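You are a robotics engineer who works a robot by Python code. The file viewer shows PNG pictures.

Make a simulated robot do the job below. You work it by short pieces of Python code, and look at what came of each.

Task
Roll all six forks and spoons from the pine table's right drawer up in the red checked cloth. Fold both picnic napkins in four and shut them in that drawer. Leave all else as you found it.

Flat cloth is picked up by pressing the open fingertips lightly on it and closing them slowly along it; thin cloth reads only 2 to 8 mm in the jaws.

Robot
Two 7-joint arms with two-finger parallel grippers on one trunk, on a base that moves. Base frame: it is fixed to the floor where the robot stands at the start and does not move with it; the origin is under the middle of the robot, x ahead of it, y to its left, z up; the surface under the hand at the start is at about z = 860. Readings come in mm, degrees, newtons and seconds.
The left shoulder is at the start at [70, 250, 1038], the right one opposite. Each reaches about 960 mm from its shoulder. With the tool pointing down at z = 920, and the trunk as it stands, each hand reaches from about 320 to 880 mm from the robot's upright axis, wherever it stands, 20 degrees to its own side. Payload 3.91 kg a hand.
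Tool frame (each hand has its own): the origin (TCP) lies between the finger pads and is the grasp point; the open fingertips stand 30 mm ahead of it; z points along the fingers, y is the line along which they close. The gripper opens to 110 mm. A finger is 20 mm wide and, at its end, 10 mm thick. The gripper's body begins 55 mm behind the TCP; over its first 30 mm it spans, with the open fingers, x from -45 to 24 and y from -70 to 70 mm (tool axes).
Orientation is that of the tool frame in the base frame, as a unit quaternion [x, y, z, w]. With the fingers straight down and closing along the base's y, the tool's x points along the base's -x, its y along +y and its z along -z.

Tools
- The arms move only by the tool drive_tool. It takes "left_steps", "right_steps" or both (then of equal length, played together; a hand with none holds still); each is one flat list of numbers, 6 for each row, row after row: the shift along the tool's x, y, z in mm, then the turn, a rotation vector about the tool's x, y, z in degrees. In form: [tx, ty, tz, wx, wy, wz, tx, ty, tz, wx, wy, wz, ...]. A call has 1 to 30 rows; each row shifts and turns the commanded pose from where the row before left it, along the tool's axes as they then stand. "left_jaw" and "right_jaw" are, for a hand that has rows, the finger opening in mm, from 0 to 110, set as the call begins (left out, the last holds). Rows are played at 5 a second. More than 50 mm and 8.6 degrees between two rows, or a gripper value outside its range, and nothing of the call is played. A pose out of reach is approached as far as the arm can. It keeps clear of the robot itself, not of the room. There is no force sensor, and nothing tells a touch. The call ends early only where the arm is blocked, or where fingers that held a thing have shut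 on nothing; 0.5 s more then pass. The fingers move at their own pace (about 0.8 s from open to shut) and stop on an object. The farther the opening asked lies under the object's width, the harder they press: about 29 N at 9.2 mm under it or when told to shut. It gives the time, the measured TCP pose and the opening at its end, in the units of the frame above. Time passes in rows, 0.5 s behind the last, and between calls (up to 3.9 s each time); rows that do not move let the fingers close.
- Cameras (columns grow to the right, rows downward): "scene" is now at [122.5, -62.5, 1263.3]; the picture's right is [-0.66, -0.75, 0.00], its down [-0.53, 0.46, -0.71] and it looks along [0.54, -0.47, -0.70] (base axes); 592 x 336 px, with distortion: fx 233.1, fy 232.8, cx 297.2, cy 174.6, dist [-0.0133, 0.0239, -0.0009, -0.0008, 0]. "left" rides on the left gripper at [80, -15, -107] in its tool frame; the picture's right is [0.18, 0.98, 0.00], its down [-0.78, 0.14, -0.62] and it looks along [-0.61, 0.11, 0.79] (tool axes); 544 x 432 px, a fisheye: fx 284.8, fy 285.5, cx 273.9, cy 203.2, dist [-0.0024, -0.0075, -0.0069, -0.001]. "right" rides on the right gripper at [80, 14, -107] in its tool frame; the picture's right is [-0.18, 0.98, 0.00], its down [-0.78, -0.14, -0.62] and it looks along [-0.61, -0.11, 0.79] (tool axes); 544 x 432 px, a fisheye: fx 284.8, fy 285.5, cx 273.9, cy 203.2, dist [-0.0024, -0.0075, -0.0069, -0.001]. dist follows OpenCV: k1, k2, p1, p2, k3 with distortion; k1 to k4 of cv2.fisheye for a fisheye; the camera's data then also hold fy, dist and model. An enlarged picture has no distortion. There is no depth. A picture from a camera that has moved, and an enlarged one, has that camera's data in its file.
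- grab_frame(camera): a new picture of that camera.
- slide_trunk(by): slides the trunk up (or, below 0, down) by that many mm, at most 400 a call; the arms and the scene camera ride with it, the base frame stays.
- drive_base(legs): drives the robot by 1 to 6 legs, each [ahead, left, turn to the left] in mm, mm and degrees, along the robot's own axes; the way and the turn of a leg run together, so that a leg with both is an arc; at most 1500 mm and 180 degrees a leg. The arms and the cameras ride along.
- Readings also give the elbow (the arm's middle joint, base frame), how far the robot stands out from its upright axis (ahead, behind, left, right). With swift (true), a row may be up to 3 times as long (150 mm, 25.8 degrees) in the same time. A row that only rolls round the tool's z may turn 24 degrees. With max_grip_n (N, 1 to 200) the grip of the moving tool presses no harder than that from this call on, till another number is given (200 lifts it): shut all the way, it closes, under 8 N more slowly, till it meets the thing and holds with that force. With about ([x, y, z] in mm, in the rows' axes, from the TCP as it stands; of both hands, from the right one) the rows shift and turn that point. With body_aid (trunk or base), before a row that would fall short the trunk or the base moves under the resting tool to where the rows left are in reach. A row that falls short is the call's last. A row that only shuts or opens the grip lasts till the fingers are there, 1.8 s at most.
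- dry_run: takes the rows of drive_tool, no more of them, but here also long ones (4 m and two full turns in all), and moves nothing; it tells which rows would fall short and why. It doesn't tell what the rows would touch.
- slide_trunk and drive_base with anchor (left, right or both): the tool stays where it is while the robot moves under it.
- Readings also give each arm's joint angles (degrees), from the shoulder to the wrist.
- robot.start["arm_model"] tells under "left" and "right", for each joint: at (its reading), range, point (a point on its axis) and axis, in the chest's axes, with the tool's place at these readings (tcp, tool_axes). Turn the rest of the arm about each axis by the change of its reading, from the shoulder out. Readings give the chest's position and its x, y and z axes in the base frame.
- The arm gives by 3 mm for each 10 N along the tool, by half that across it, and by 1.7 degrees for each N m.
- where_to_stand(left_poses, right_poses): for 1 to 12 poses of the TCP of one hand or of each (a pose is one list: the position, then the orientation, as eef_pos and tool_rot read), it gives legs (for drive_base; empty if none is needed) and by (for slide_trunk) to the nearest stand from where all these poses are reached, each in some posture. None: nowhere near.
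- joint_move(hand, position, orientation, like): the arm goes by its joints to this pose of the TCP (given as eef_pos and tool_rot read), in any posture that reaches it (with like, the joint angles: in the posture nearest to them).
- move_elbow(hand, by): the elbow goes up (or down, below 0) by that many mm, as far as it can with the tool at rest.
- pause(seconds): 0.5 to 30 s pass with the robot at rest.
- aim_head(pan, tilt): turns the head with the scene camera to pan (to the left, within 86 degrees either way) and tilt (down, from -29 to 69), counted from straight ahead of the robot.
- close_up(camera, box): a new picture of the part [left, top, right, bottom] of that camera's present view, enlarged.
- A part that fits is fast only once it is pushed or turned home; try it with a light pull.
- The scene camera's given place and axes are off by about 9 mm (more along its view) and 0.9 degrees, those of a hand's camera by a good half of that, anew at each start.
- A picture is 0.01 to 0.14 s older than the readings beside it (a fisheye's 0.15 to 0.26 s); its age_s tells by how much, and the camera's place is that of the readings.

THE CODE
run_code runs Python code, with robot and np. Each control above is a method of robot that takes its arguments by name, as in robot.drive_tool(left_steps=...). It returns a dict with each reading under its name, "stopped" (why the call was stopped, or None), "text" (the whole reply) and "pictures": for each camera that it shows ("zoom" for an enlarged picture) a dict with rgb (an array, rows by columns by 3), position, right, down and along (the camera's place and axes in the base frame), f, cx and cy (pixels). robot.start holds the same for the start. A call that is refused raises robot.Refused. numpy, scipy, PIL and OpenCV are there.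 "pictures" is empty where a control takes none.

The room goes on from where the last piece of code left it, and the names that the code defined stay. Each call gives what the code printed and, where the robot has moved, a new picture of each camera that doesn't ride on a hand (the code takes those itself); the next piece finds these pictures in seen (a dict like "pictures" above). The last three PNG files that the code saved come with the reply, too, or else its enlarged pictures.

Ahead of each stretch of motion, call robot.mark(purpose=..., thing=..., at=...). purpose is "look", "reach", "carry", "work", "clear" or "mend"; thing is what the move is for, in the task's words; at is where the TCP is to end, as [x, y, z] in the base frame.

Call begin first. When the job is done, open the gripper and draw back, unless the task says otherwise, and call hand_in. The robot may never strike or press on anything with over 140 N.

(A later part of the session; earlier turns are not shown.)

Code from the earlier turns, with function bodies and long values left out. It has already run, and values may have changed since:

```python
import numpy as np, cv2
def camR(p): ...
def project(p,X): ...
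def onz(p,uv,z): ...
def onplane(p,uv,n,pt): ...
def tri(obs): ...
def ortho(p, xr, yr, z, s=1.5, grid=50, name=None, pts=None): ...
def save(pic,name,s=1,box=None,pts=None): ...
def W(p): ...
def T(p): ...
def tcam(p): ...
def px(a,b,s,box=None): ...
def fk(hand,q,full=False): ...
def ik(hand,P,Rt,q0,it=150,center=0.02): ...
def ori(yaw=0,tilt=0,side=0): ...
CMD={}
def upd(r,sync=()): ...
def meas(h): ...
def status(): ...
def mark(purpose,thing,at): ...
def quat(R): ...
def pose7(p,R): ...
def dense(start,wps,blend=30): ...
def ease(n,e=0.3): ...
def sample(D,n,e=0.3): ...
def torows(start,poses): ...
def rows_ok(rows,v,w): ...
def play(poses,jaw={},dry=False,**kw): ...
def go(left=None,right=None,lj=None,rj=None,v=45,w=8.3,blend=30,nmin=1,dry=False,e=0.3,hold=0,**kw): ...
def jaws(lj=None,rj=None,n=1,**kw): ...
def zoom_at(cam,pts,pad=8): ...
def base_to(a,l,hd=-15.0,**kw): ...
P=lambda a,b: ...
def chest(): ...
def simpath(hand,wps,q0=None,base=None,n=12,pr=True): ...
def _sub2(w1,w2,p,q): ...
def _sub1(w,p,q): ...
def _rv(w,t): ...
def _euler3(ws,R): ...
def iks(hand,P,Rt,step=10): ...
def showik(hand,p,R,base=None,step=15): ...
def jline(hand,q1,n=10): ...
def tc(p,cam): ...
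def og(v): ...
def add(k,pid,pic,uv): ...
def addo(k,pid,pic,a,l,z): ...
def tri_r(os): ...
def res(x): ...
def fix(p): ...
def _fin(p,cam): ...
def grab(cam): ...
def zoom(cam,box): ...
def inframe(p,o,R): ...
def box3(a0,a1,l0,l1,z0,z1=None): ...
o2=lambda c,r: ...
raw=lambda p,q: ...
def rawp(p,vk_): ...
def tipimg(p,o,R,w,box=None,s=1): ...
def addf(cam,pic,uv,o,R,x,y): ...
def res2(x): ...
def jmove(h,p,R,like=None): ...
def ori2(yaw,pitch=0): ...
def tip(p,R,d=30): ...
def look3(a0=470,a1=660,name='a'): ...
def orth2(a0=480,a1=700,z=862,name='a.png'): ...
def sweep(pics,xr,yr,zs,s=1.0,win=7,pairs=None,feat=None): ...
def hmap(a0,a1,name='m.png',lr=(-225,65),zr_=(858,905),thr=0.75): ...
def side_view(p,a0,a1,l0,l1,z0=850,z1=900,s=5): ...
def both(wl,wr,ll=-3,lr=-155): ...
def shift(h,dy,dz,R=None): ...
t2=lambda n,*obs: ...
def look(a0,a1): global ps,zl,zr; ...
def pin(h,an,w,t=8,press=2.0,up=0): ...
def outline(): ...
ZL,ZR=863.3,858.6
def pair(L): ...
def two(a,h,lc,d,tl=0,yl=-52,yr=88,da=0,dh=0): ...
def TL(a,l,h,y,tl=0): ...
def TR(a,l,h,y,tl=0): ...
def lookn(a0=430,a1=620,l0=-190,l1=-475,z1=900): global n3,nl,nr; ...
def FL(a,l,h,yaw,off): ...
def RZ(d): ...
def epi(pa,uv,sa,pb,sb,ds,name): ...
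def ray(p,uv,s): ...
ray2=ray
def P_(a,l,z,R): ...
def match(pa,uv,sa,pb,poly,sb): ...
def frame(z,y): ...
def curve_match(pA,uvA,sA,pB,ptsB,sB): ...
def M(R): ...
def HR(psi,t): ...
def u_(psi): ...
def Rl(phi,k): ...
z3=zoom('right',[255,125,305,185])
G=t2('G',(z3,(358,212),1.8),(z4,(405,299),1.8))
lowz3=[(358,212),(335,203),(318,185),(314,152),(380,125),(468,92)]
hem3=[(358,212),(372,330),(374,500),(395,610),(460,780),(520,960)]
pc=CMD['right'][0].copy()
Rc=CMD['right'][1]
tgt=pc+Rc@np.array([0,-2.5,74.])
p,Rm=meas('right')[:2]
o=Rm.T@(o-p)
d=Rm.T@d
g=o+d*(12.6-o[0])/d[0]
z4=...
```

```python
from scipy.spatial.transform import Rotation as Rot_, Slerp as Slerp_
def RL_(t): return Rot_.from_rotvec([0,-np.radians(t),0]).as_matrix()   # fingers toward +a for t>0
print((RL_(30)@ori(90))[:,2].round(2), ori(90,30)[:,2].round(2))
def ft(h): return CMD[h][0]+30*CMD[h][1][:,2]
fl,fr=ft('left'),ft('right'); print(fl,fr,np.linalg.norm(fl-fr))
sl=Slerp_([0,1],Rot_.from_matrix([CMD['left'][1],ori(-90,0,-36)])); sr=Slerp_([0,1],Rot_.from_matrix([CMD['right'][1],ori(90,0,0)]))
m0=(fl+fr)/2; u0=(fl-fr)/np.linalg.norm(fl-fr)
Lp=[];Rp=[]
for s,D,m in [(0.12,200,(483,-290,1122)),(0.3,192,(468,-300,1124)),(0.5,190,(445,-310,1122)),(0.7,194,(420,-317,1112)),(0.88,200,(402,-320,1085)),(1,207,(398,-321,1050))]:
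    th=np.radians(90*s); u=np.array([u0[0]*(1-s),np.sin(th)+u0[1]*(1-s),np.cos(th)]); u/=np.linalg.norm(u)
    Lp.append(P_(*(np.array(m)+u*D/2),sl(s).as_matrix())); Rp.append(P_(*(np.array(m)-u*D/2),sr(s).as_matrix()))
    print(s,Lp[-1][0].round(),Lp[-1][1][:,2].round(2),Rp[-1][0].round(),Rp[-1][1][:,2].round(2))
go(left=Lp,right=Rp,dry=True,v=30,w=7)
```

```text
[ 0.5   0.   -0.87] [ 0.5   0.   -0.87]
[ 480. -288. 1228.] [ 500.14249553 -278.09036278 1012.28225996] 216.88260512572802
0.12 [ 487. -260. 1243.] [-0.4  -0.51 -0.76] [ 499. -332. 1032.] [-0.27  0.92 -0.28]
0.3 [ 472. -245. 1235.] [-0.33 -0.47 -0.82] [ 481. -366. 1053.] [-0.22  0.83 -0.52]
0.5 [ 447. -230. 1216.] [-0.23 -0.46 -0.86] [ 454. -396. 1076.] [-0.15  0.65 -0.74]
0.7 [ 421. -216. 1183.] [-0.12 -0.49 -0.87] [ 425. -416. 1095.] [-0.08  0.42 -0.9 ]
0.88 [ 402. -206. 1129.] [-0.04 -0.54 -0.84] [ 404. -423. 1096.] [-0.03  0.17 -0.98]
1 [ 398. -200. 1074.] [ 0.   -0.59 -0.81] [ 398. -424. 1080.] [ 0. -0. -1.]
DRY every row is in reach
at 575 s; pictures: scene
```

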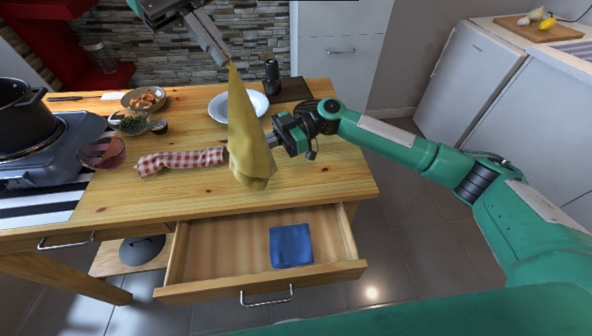

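```python
mark('work','yellow napkin (spread it by two corners)',Rp[-1][0])
go(left=Lp,right=Rp,v=30,w=7,hold=2)
status()
z0=zoom_at('scene',box3(380,440,-170,-470,800,1080),6); save(z0,'a.png',1.8)
l=grab('left'); r=grab('right'); save(l,'l.png',1.5); save(r,'r.png',1.5)
```

```text
left T [ 398.5 -198.3 1074.4] z [ 0.   -0.59 -0.81] y [ 1.  0. -0.] w 1.8 err [0.5 1.6 0.1] 0.3 q [ 81.  58. -68. 130. 106. -70. -18.] elb [ 266.  248. 1140.]
right T [ 397.  -424.5 1080.6] z [-0.  0. -1.] y [-1.  0.  0.] w 1.8 err [-1.  -0.   0.6] 0.2 q [110.  35. -94. 124. 108. -87.  -2.] elb [ 362. -794. 1283.]
base T [ -27.7 -330.9] -14.5 chest z 1168.1 clock 581.0 stopped None out [480.0, 290.0, 650.0, 530.0]
at 581 s; pictures: scene, a.png, l.png, r.png
```

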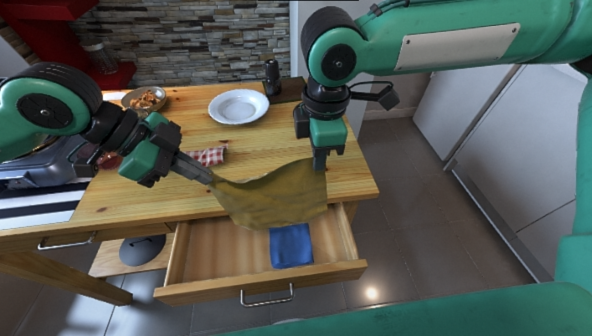

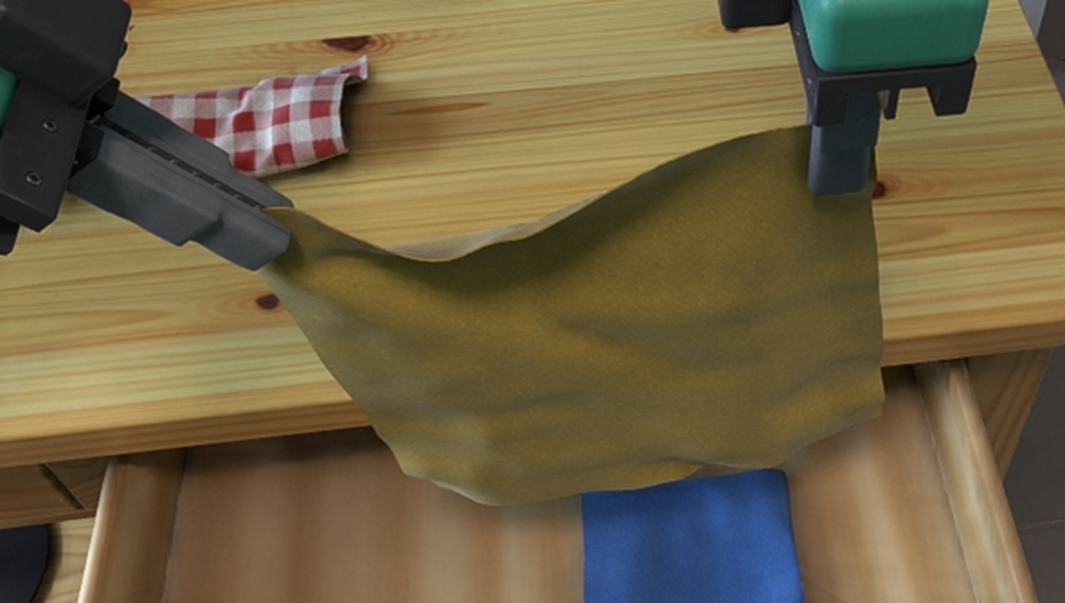

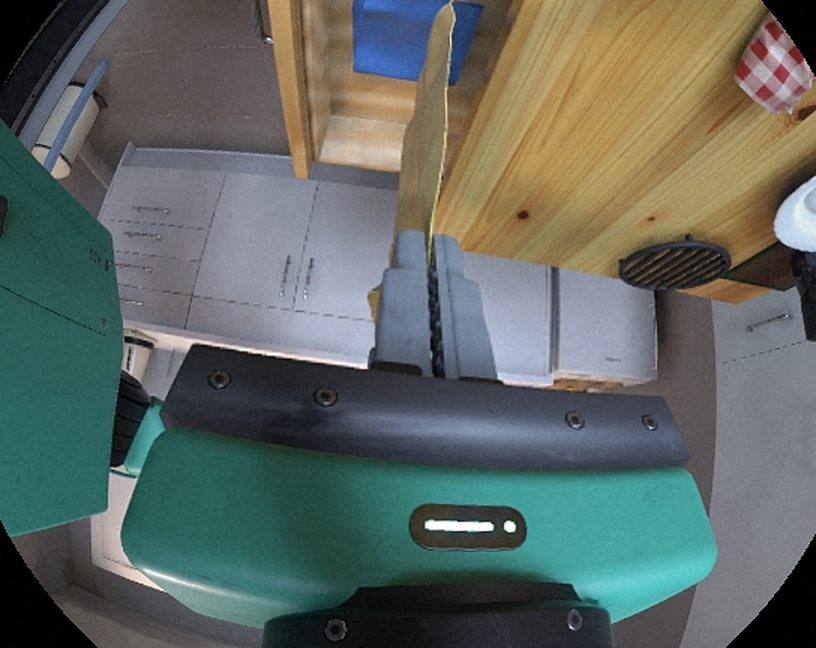

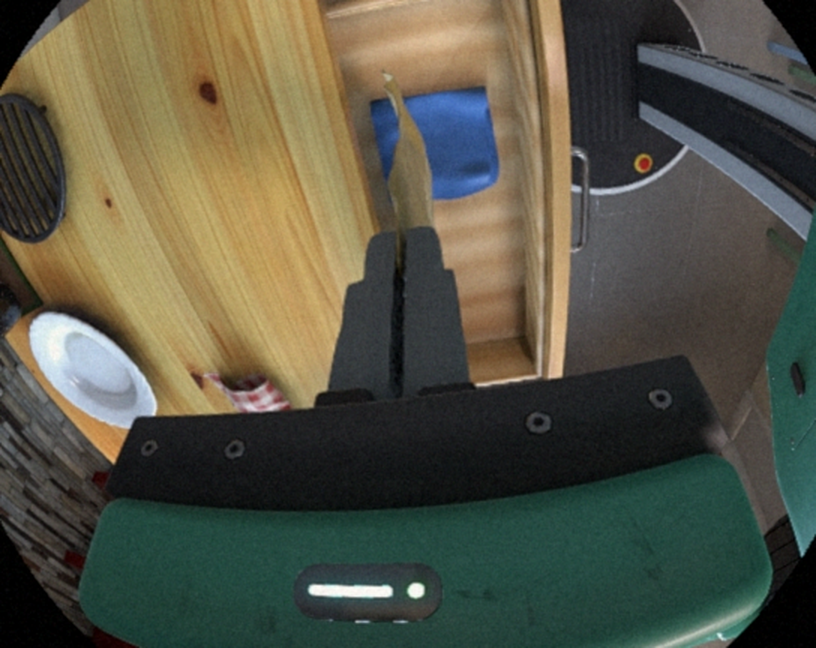

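```python
def LL(a,l,h,t,sd=-38,y=0): return P_(a,l,ZL+h,RZ(y)@RL_(t)@ori(-90,0,sd))
def RR(a,l,h,t,sd=0,y=0): return P_(a,l,ZR+h,RZ(y)@RL_(t)@ori(90,0,sd))
way=[(430,166,-4),(472,140,-10),(555,98,-16),(638,68,-20)]
Lp=[LL(a,-222,h,t) for a,h,t in way]; Rp=[RR(a,-435,h,t) for a,h,t in way]
mark('work','yellow napkin (lay it over the table)',Rp[-1][0])
go(left=Lp,right=Rp,v=20,w=6,hold=2)
status()
z0=zoom_at('scene',box3(425,650,-180,-475,850,930),6); save(z0,'a.png',1.8)
l=grab('left'); r=grab('right'); save(l,'l.png',1.5); save(r,'r.png',1.5)
```

```text
left T [ 646.3 -202.6  953.7] z [-0.27 -0.61 -0.74] y [ 0.94 -0.   -0.35] w 1.8 err [0.2 0.9 0.2] 0.2 q [ 75.  31. -74.  69. 116. -85. -48.] elb [ 380.  112. 1082.]
right T [ 647.  -435.2  954.9] z [-0.34  0.   -0.94] y [-0.94 -0.    0.34] w 1.8 err [-1.3 -0.2  0.1] 0.3 q [  93.   18. -101.   63.  111.  -96.  -45.] elb [ 431. -680. 1183.]
base T [ -27.7 -330.9] -14.5 chest z 1166.1 clock 585.7 stopped None out [800.0, 290.0, 520.0, 430.0]
at 586 s; pictures: scene, a.png, l.png, r.png
```

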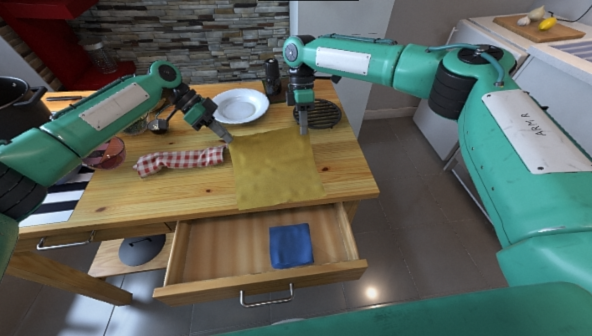

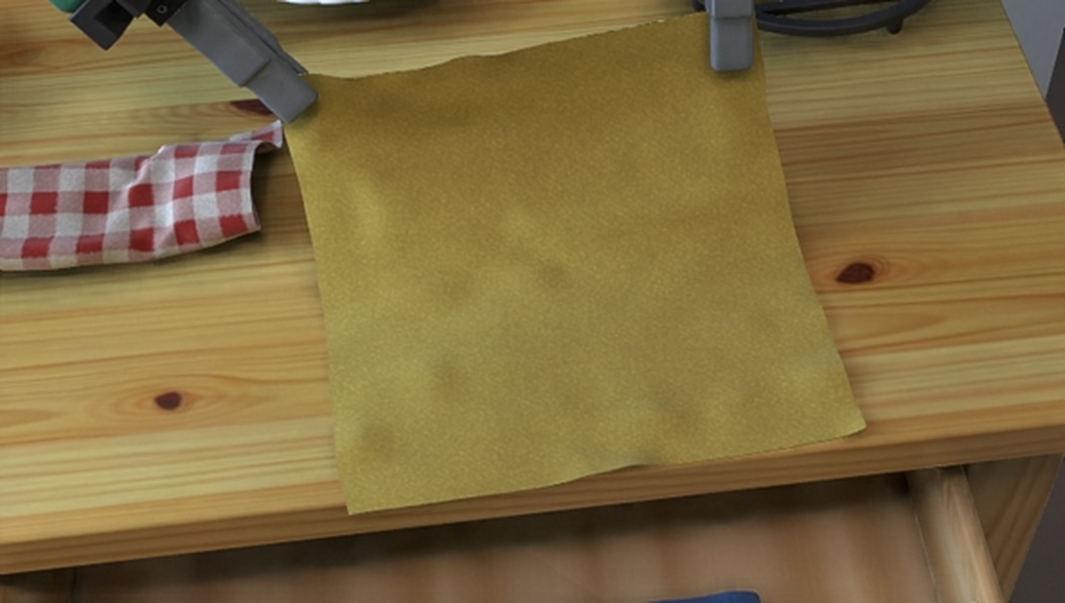

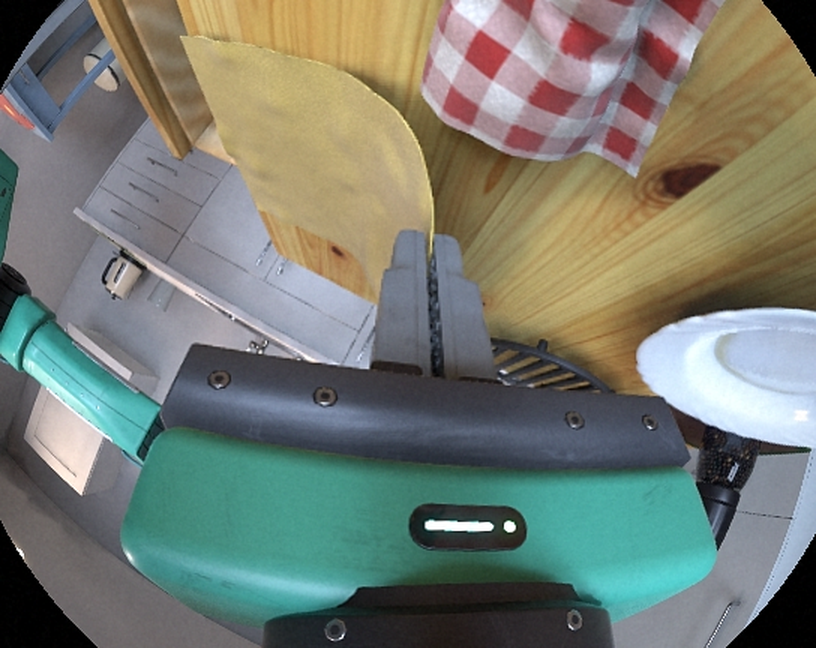

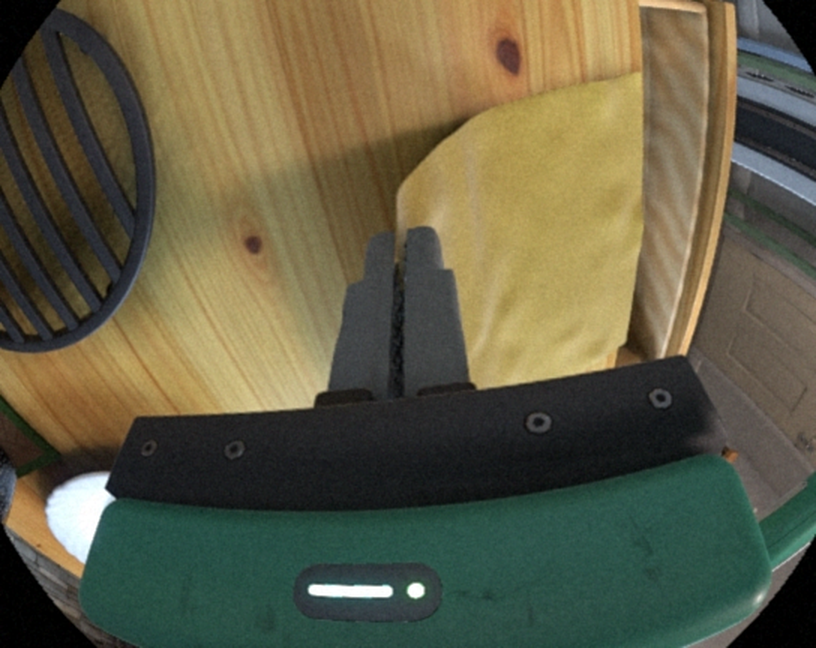

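```python
zl=zoom('left',[95,0,175,65]); save(zl,'b.png',1.4)
zr=zoom('right',[385,20,465,85]); save(zr,'c.png',1.4)
print('scene',onz(z0,px(348,514,1.8),860).round(1),onz(z0,px(866,428,1.8),861).round(1))
zc=zoom_at('scene',box3(630,655,-190,-460,915,960),6); save(zc,'a.png',1.8)
```

```text
scene [ 438.9 -235.8  860. ] [ 454.3 -473.4  861. ]
at 586 s; pictures: b.png, c.png, a.png
```

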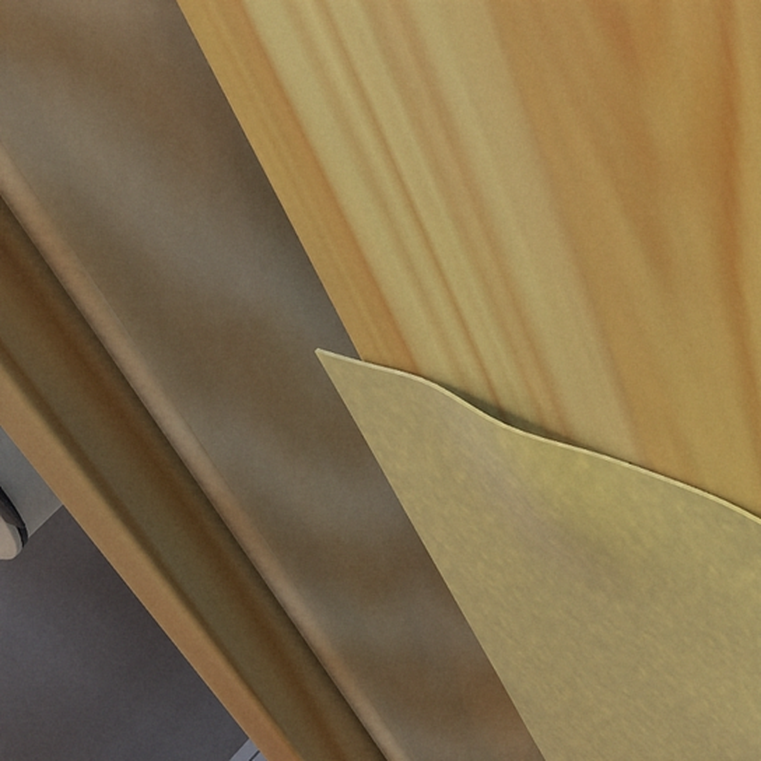

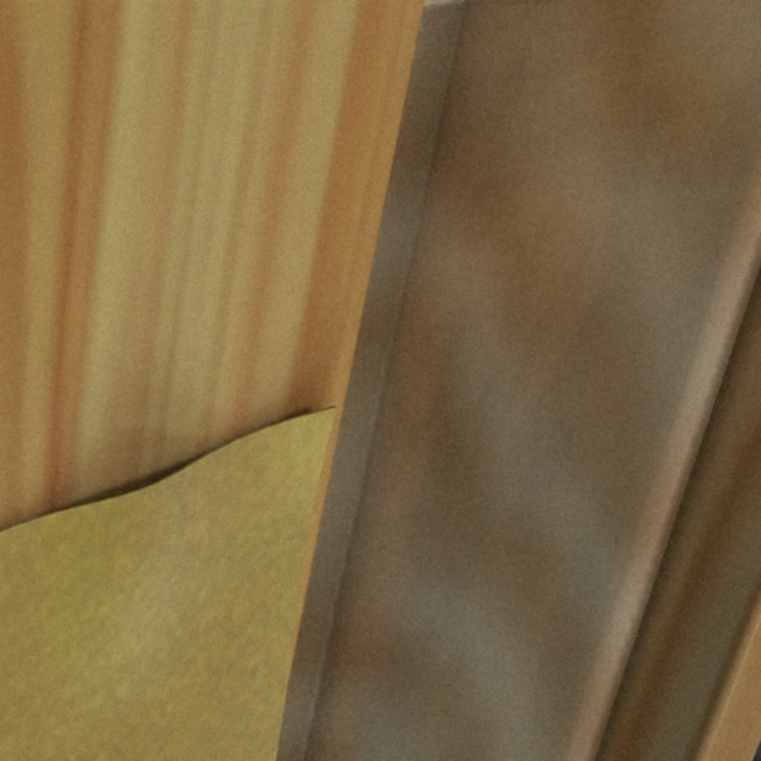

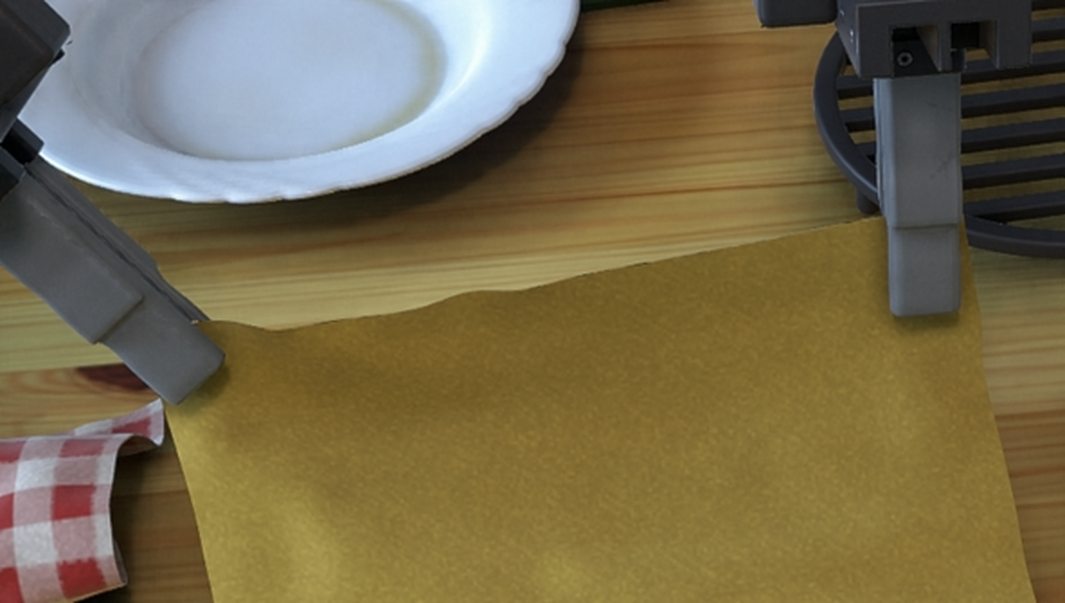

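```python
cl=onz(zl,px(317,350,1.4),864.5); cr=onz(zr,px(336,406,1.4),860)
print('L corner',cl.round(1),'edge',onz(zl,px(362,360,1.4),863).round(1),onz(zl,px(180,2,1.4),863).round(1), 'side',onz(zl,px(760,522,1.4),864.5).round(1))
print('R corner',cr.round(1),'edge',onz(zr,px(424,4,1.4),858.5).round(1),'side',onz(zr,px(2,530,1.4),860).round(1))
print(t2('Lc',(zl,(317,350),1.4),(z0,(348,514),1.8)),t2('Rc',(zr,(336,406),1.4),(z0,(866,428),1.8)))
# held corners in the clamp planes
for h,uvs in (('left',[(195,322),(165,402),(225,358),(177,402)]),('right',[(878,215),(968,235),(892,315),(958,313)])):
    p,Rm=meas(h)[:2]
    for uv in uvs:
        o,d=ray2(zc,uv,1.8); o=Rm.T@(o-p); d=Rm.T@d
        print(h,uv,(o+d*(-o[1])/d[1]).round(1), (o+d*((-11 if h=='left' else 11)-o[1])/d[1]).round(1))
```

```text
L corner [ 442.2 -236.6  864.5] edge [ 448.7 -235.9  863. ] [ 448.9 -196.1  863. ] side [ 515.9 -225.4  864.5]
R corner [ 449.4 -471.5  860. ] edge [ 446.5 -516.1  858.5] side [ 508.7 -467.3  860. ]
Lc [ 438.5 -237.5  862.4] [1.7, 1.7]
Rc [ 452.9 -472.5  863.2] [0.3, 0.3]
[ 438.50384052 -237.54257677  862.39071161] [ 452.90192245 -472.50356663  863.21172672]
left (195, 322) [-7.5  0.  22.3] [-11.5 -11.   20.5]
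left (165, 402) [17.4  0.  33.1] [ 12.9 -11.   31. ]
left (225, 358) [-5.5  0.  35.5] [ -9.5 -11.   33.5]
left (177, 402) [14.9  0.  35.4] [ 10.5 -11.   33.4]
right (878, 215) [-12.4   0.   -1.3] [-13.7  11.   -5.1]
right (968, 235) [14.3  0.   7. ] [12.5 11.   3.1]
right (892, 315) [-9.2  0.  30.1] [-10.6  11.   25.8]
right (958, 313) [10.9  0.  31.2] [ 9.2 11.  26.9]
at 586 s; pictures: none, as the robot has not moved
```

```python
Lp=[LL(590,-228,80,2),LL(524,-236,68,24),LL(474,-242,40,42),LL(457,-244.5,18,50)]
Rp=[RR(594,-442,82,2),RR(532,-451,68,24),RR(485,-457,37,42),RR(471,-459.5,15,50)]
mark('work','yellow napkin (first fold)',Rp[-1][0])
go(left=Lp,right=Rp,v=20,w=6,hold=2)
status()
z0=zoom_at('scene',box3(425,590,-200,-500,850,900),6); save(z0,'a.png',1.8)
zl=zoom('left',[170,40,400,240]); save(zl,'b.png',1.5)
zr=zoom('right',[160,40,390,240]); save(zr,'c.png',1.5)
```

```text
left T [ 439.5 -225.6  897.5] z [ 0.6  -0.62 -0.5 ] y [0.64 0.   0.77] w 1.8 err [0.6 0.4 1. ] 0.3 q [ 45.  57. -76. 135.  16. -41. -14.] elb [ 208.  244. 1009.]
right T [ 446.7 -459.3  893.9] z [ 0.77  0.   -0.64] y [-0.64  0.   -0.77] w 1.8 err [-1.3  0.2  1. ] 0.1 q [  89.   35. -121.  137.   18.  -89.   27.] elb [ 382. -793. 1155.]
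base T [ -27.7 -330.9] -14.5 chest z 1171.2 clock 589.8 stopped None out [510.0, 290.0, 650.0, 550.0]
at 590 s; pictures: scene, a.png, b.png, c.png
```

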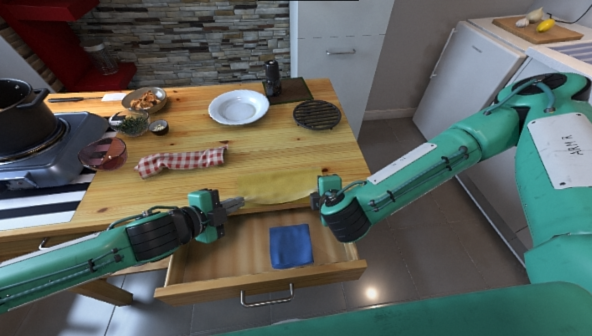

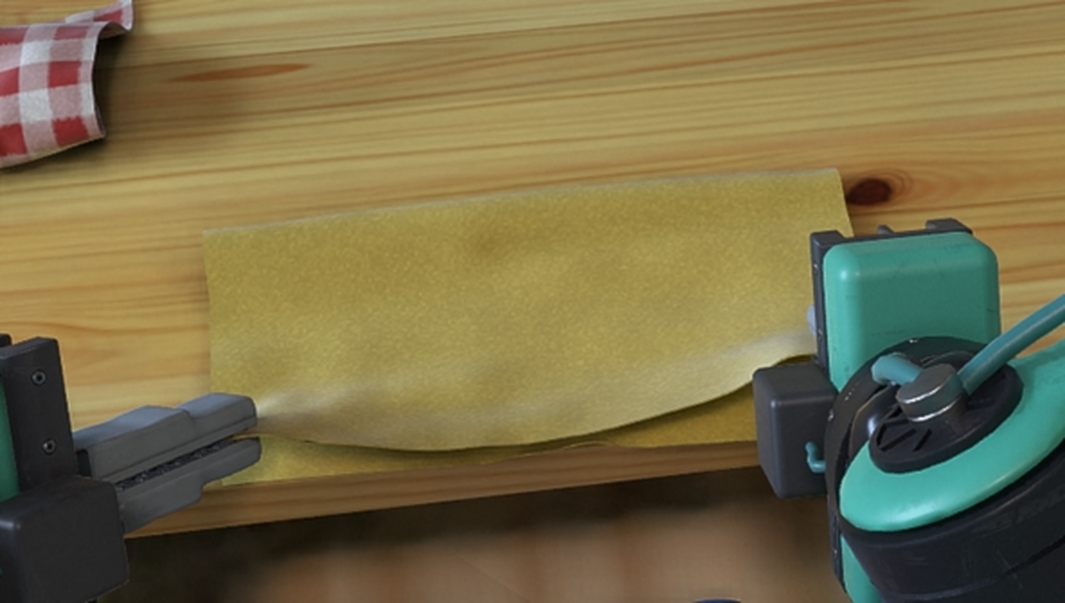

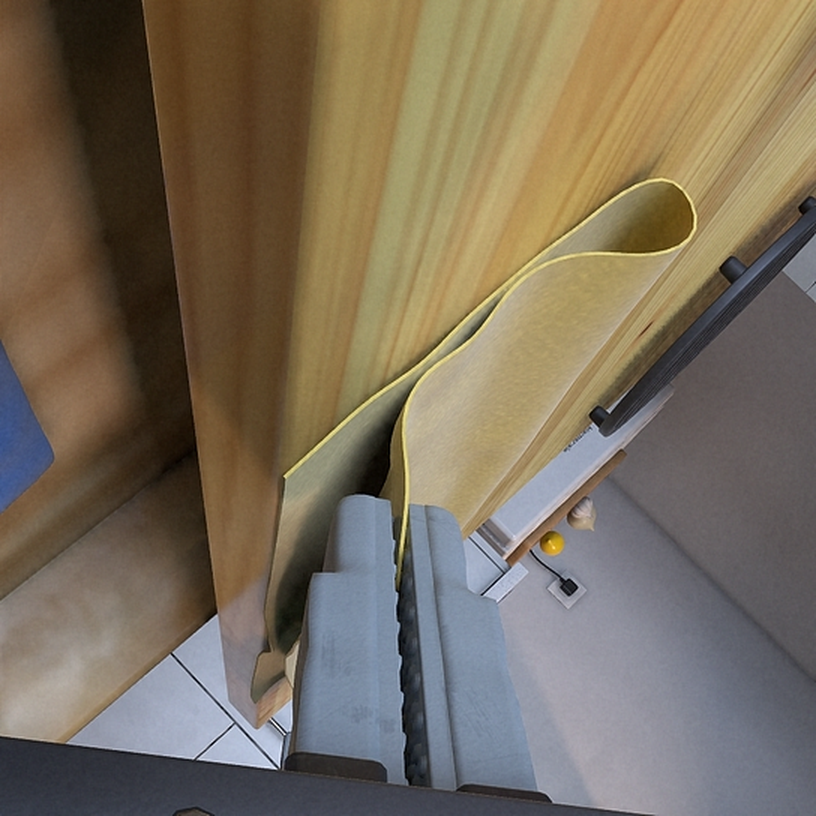

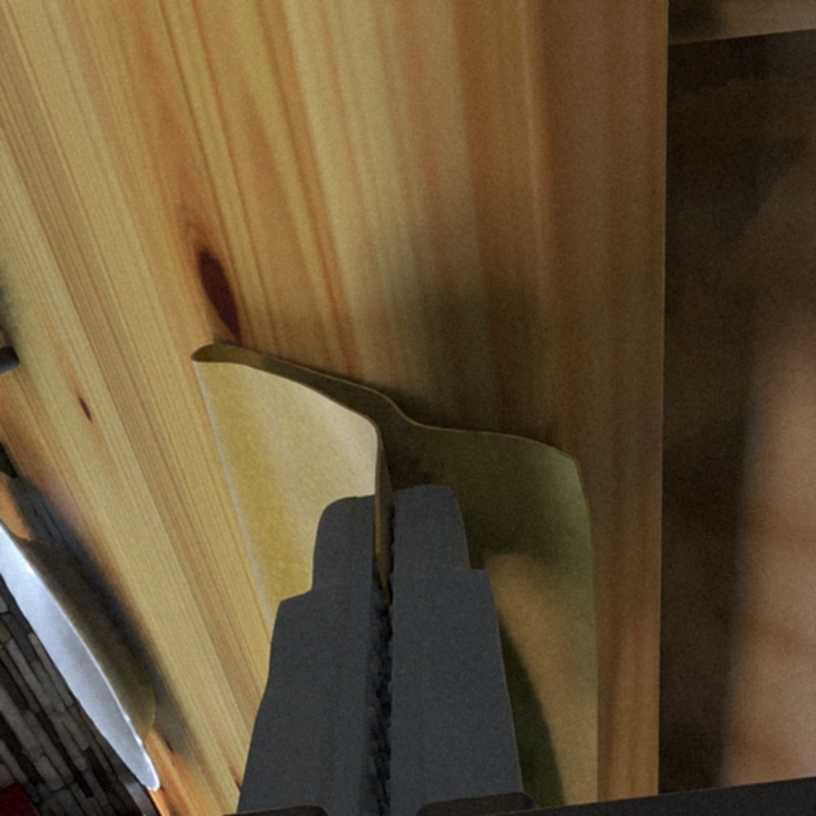

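```python
mark('clear','yellow napkin (first fold)',RR(452,-500,22,50)[0])
jaws(lj=14,rj=14)
Lp=[LL(444,-226,19,50),LL(428,-195,27,50),LL(410,-150,48,50)]
Rp=[RR(462,-478,16,50),RR(452,-505,26,46),RR(470,-490,75,28,0,-15)]
go(left=Lp,right=Rp,v=22,w=7,hold=1)
status()
z0=zoom_at('scene',box3(425,590,-200,-500,850,900),6); save(z0,'a.png',1.8)
l=grab('left'); r=grab('right'); save(l,'l.png',1.8); save(r,'r.png',1.8)
```

```text
left T [ 392.9 -131.1  926.5] z [ 0.6  -0.62 -0.5 ] y [0.64 0.01 0.76] w 13.8 err [1.  0.5 0. ] 0.4 q [ 43.  78. -74. 143.  19. -27. -14.] elb [ 109.  307. 1104.]
right T [ 455.1 -486.7  960.9] z [ 0.45 -0.12 -0.88] y [-0.85  0.22 -0.47] w 13.8 err [-1.3 -0.3  0.8] 0.3 q [ 100.   40. -109.  133.   60.  -85.   21.] elb [ 358. -823. 1221.]
base T [ -27.7 -330.9] -14.5 chest z 1172.2 clock 592.7 stopped None out [520.0, 290.0, 710.0, 570.0]
at 593 s; pictures: scene, a.png, l.png, r.png
```

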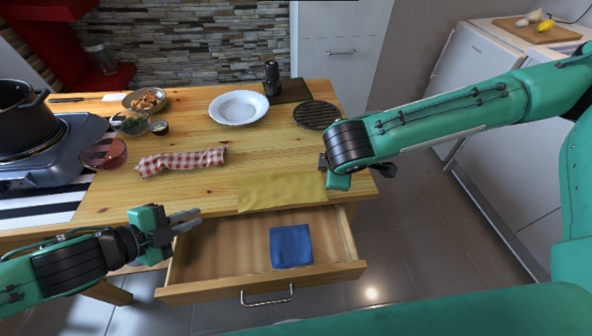

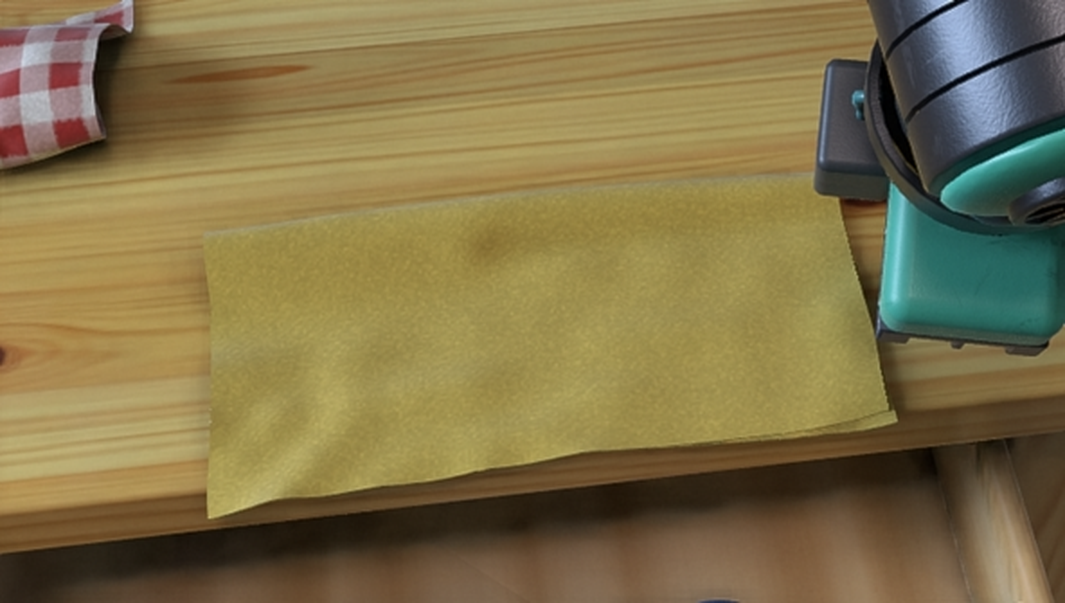

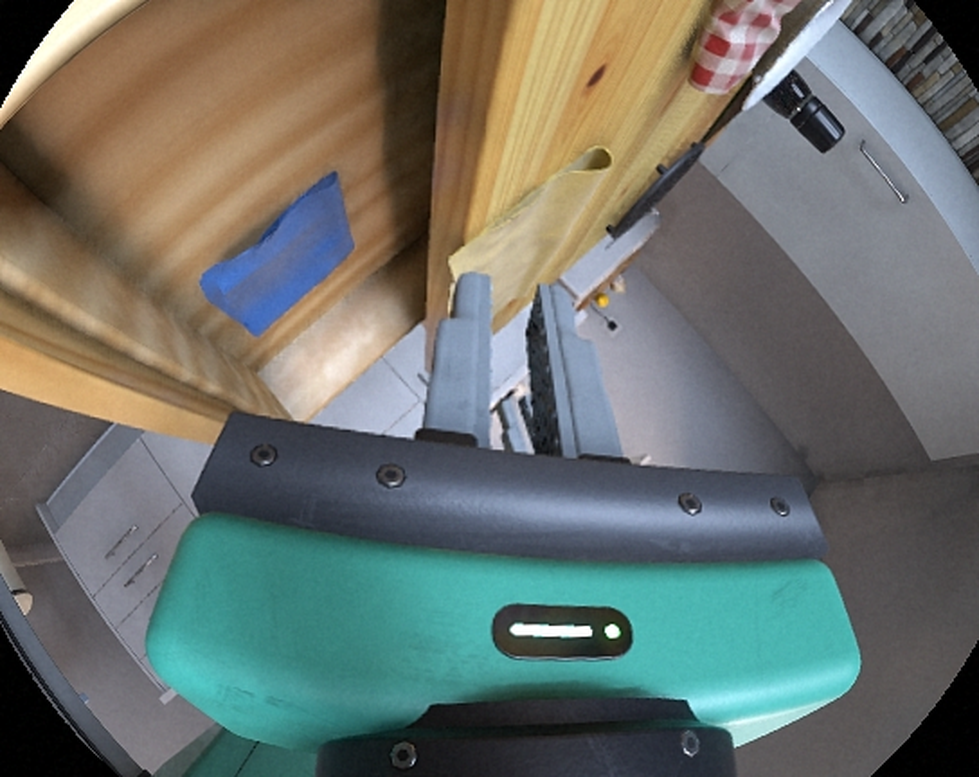

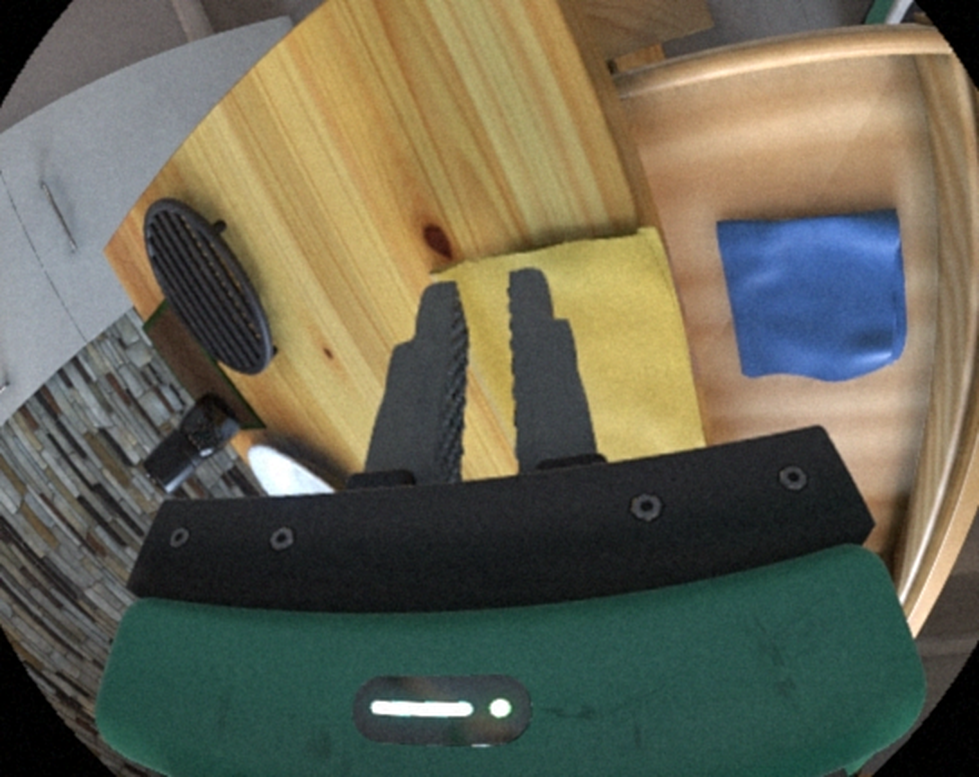

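```python
C=[onz(z0,px(u,v,1.8),z) for u,v,z in [(208,518,858),(896,420,860),(835,173,866),(205,235,870)]]
print(np.round(C,1)); cen=np.mean(C,0); ax=(C[0]+C[3]-C[1]-C[2]); ang=np.degrees(np.arctan2(-ax[0],ax[1])); print(cen,ang,np.linalg.norm(ax)/2)
ca,cl_=cen[0]-2,cen[1]+1
mark('reach','yellow napkin (middle of the folded strip)',TR(ca,cl_,0,ang)[0])
go(right=[TR(ca-10,cl_-60,70,40,10),TR(ca,cl_-6,35,ang+4),TR(ca,cl_,5,ang)],rj=110,v=40,w=8.3)
go(right=[TR(ca,cl_,-0.5,ang)],v=4,hold=1)
status()
r=grab('right'); save(r,'r.png',1.8)
```

```text
[[ 434.2 -232.   858. ]
 [ 442.3 -476.6  860. ]
 [ 556.5 -476.1  866. ]
 [ 552.4 -229.5  870. ]]
[ 496.32665358 -353.54831171  863.5       ] 1.4332211123809042 245.64414366178318
left T [ 392.7 -130.4  926.6] z [ 0.6  -0.62 -0.5 ] y [0.64 0.01 0.77] w 13.8 err [0.8 1.1 0.1] 0.5 q [ 43.  78. -74. 143.  19. -27. -14.] elb [ 108.  307. 1104.]
right T [ 494.1 -352.5  889.5] z [ 0.  0. -1.] y [-0.03  1.    0.  ] w 109.6 err [-0.2  0.   1.4] 0.0 q [ 85.  22. -98. 103.  83. -82.  80.] elb [ 420. -713. 1137.]
base T [ -27.7 -330.9] -14.5 chest z 1171.6 clock 596.6 stopped None out [570.0, 290.0, 710.0, 450.0]
at 597 s; pictures: scene, r.png
```

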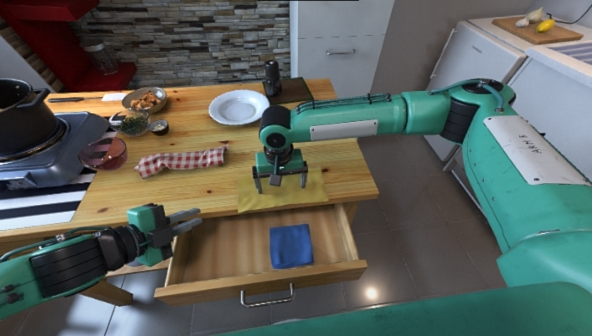

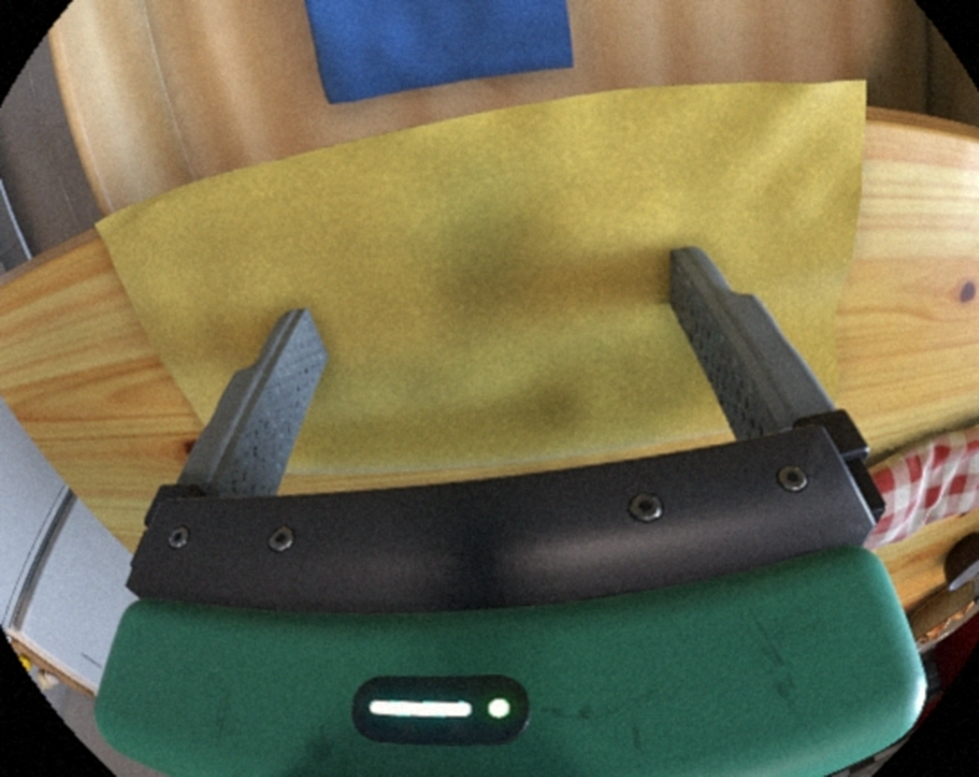

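```python
pts=[TR(520,-348,-0.5,8),TR(550,-341,-0.5,33),TR(560,-334,-0.5,60),TR(553,-329,-0.5,80),TR(545,-328,-0.5,90)]
mark('work','yellow napkin (turn the strip end-on)',pts[-1][0])
go(right=pts,v=14,w=6,hold=1)
status()
z0=zoom_at('scene',box3(410,680,-230,-430,840,880),6); save(z0,'a.png',1.8)
r=grab('right'); save(r,'r.png',1.6)
zl=zoom_at('left',box3(400,470,-255,-400,830,880),6); save(zl,'b.png',1.5)
```

```text
left T [ 392.7 -130.4  926.6] z [ 0.6  -0.62 -0.5 ] y [0.64 0.01 0.77] w 13.8 err [0.8 1.1 0.1] 0.5 q [ 42.  78. -74. 142.  18. -27. -14.] elb [ 110.  307. 1105.]
right T [ 544.5 -327.9  889.6] z [-0.  0. -1.] y [-1. -0.  0.] w 109.6 err [-0.5  0.1  1.5] 0.2 q [ 86.  17. -99.  92.  86. -80. -14.] elb [ 431. -677. 1145.]
base T [ -27.7 -330.9] -14.5 chest z 1174.8 clock 601.1 stopped None out [640.0, 290.0, 710.0, 420.0]
at 601 s; pictures: scene, a.png, r.png, b.png
```

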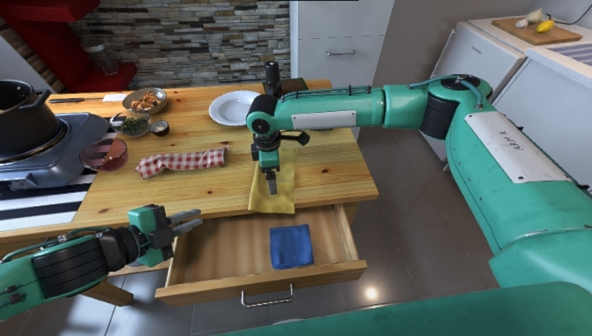

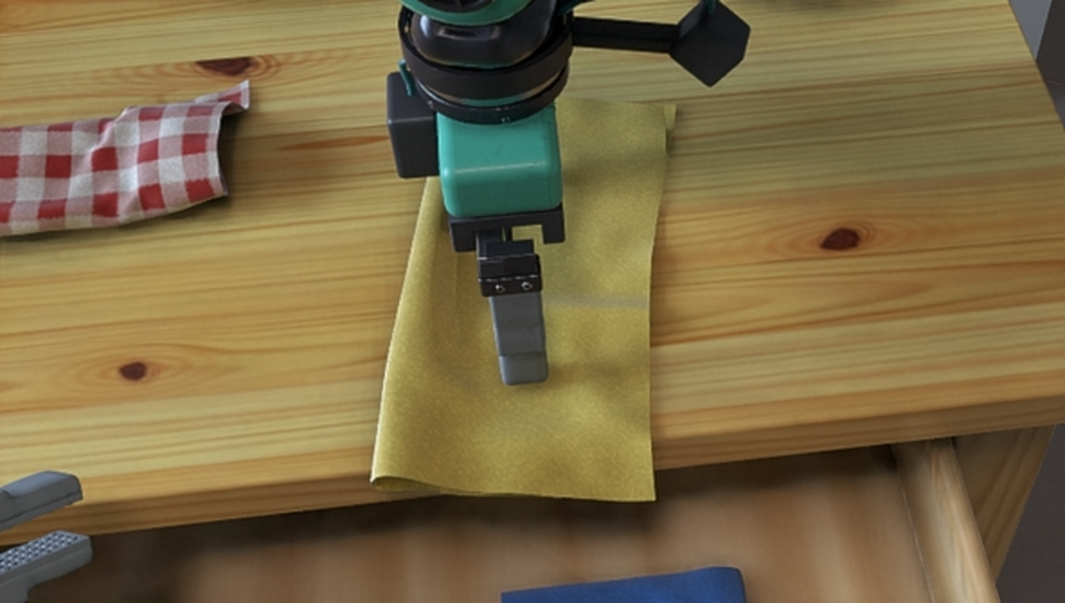

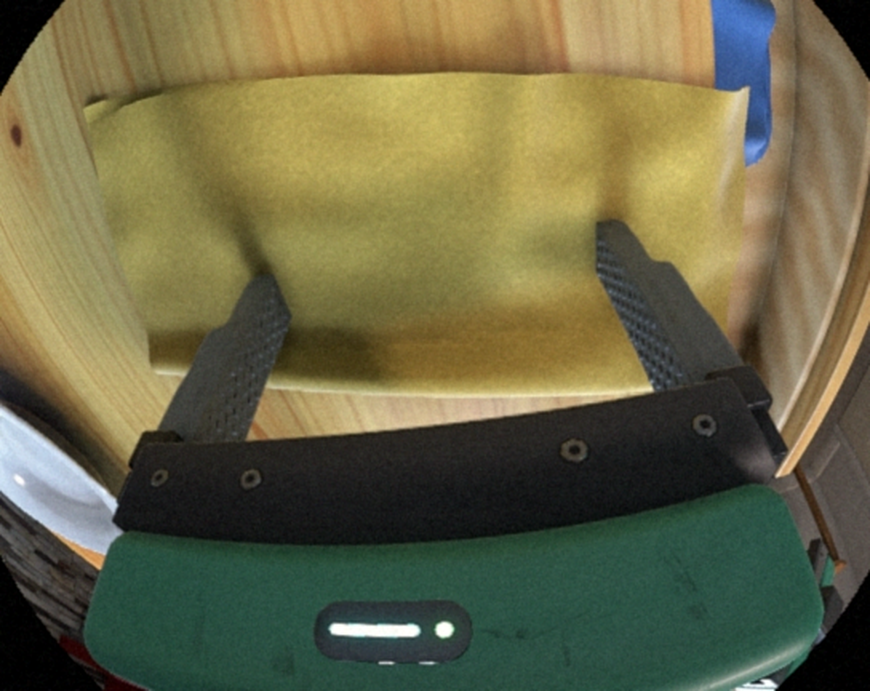

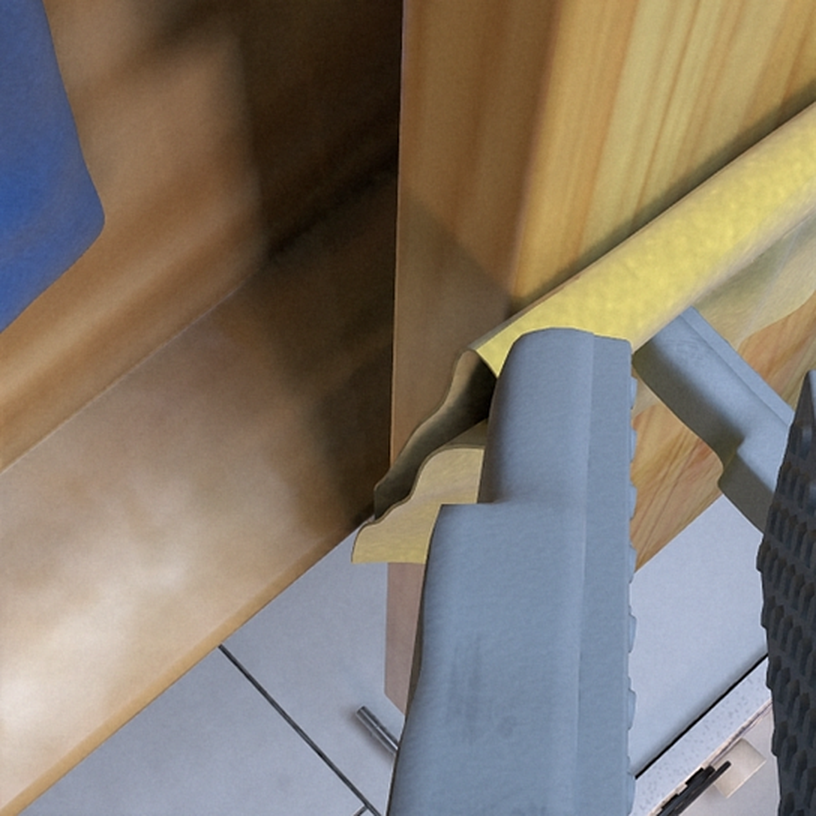

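```python
zr1=zoom('right',[420,30,510,240]); save(zr1,'b.png',1.7)
za=zoom_at('scene',box3(410,460,-250,-400,835,875),4); save(za,'a.png',1.8)
zr0=zoom('right',[30,40,130,250]); save(zr0,'c.png',1.7)
for nme,uv,z in [('NL',(372,483),864),('NR',(655,501),850),('FR',(677,105),861),('Rmid',(650,300),861),('Lmid',(410,265),868)]:
    print(nme,onz(z0,px(*uv,1.8),z).round(1))
print(t2('NR',(z0,(655,501),1.8),(zl,(354,561),1.5)), t2('NL',(z0,(372,483),1.8),(zl,(472,348),1.5)))
```

```text
NL [ 435.8 -259.3  864. ]
NR [ 419.8 -379.7  850. ]
FR [ 652.9 -420.4  861. ]
Rmid [ 522.5 -390.   861. ]
Lmid [ 552.7 -277.6  868. ]
NR [ 424.5 -379.9  846.6] [2.4, 2.4]
NL [ 437.8 -258.8  861.2] [0.2, 0.2]
[ 424.50479098 -379.89676492  846.63947272] [ 437.82981349 -258.7756362   861.21548549]
at 601 s; pictures: b.png, a.png, c.png
```

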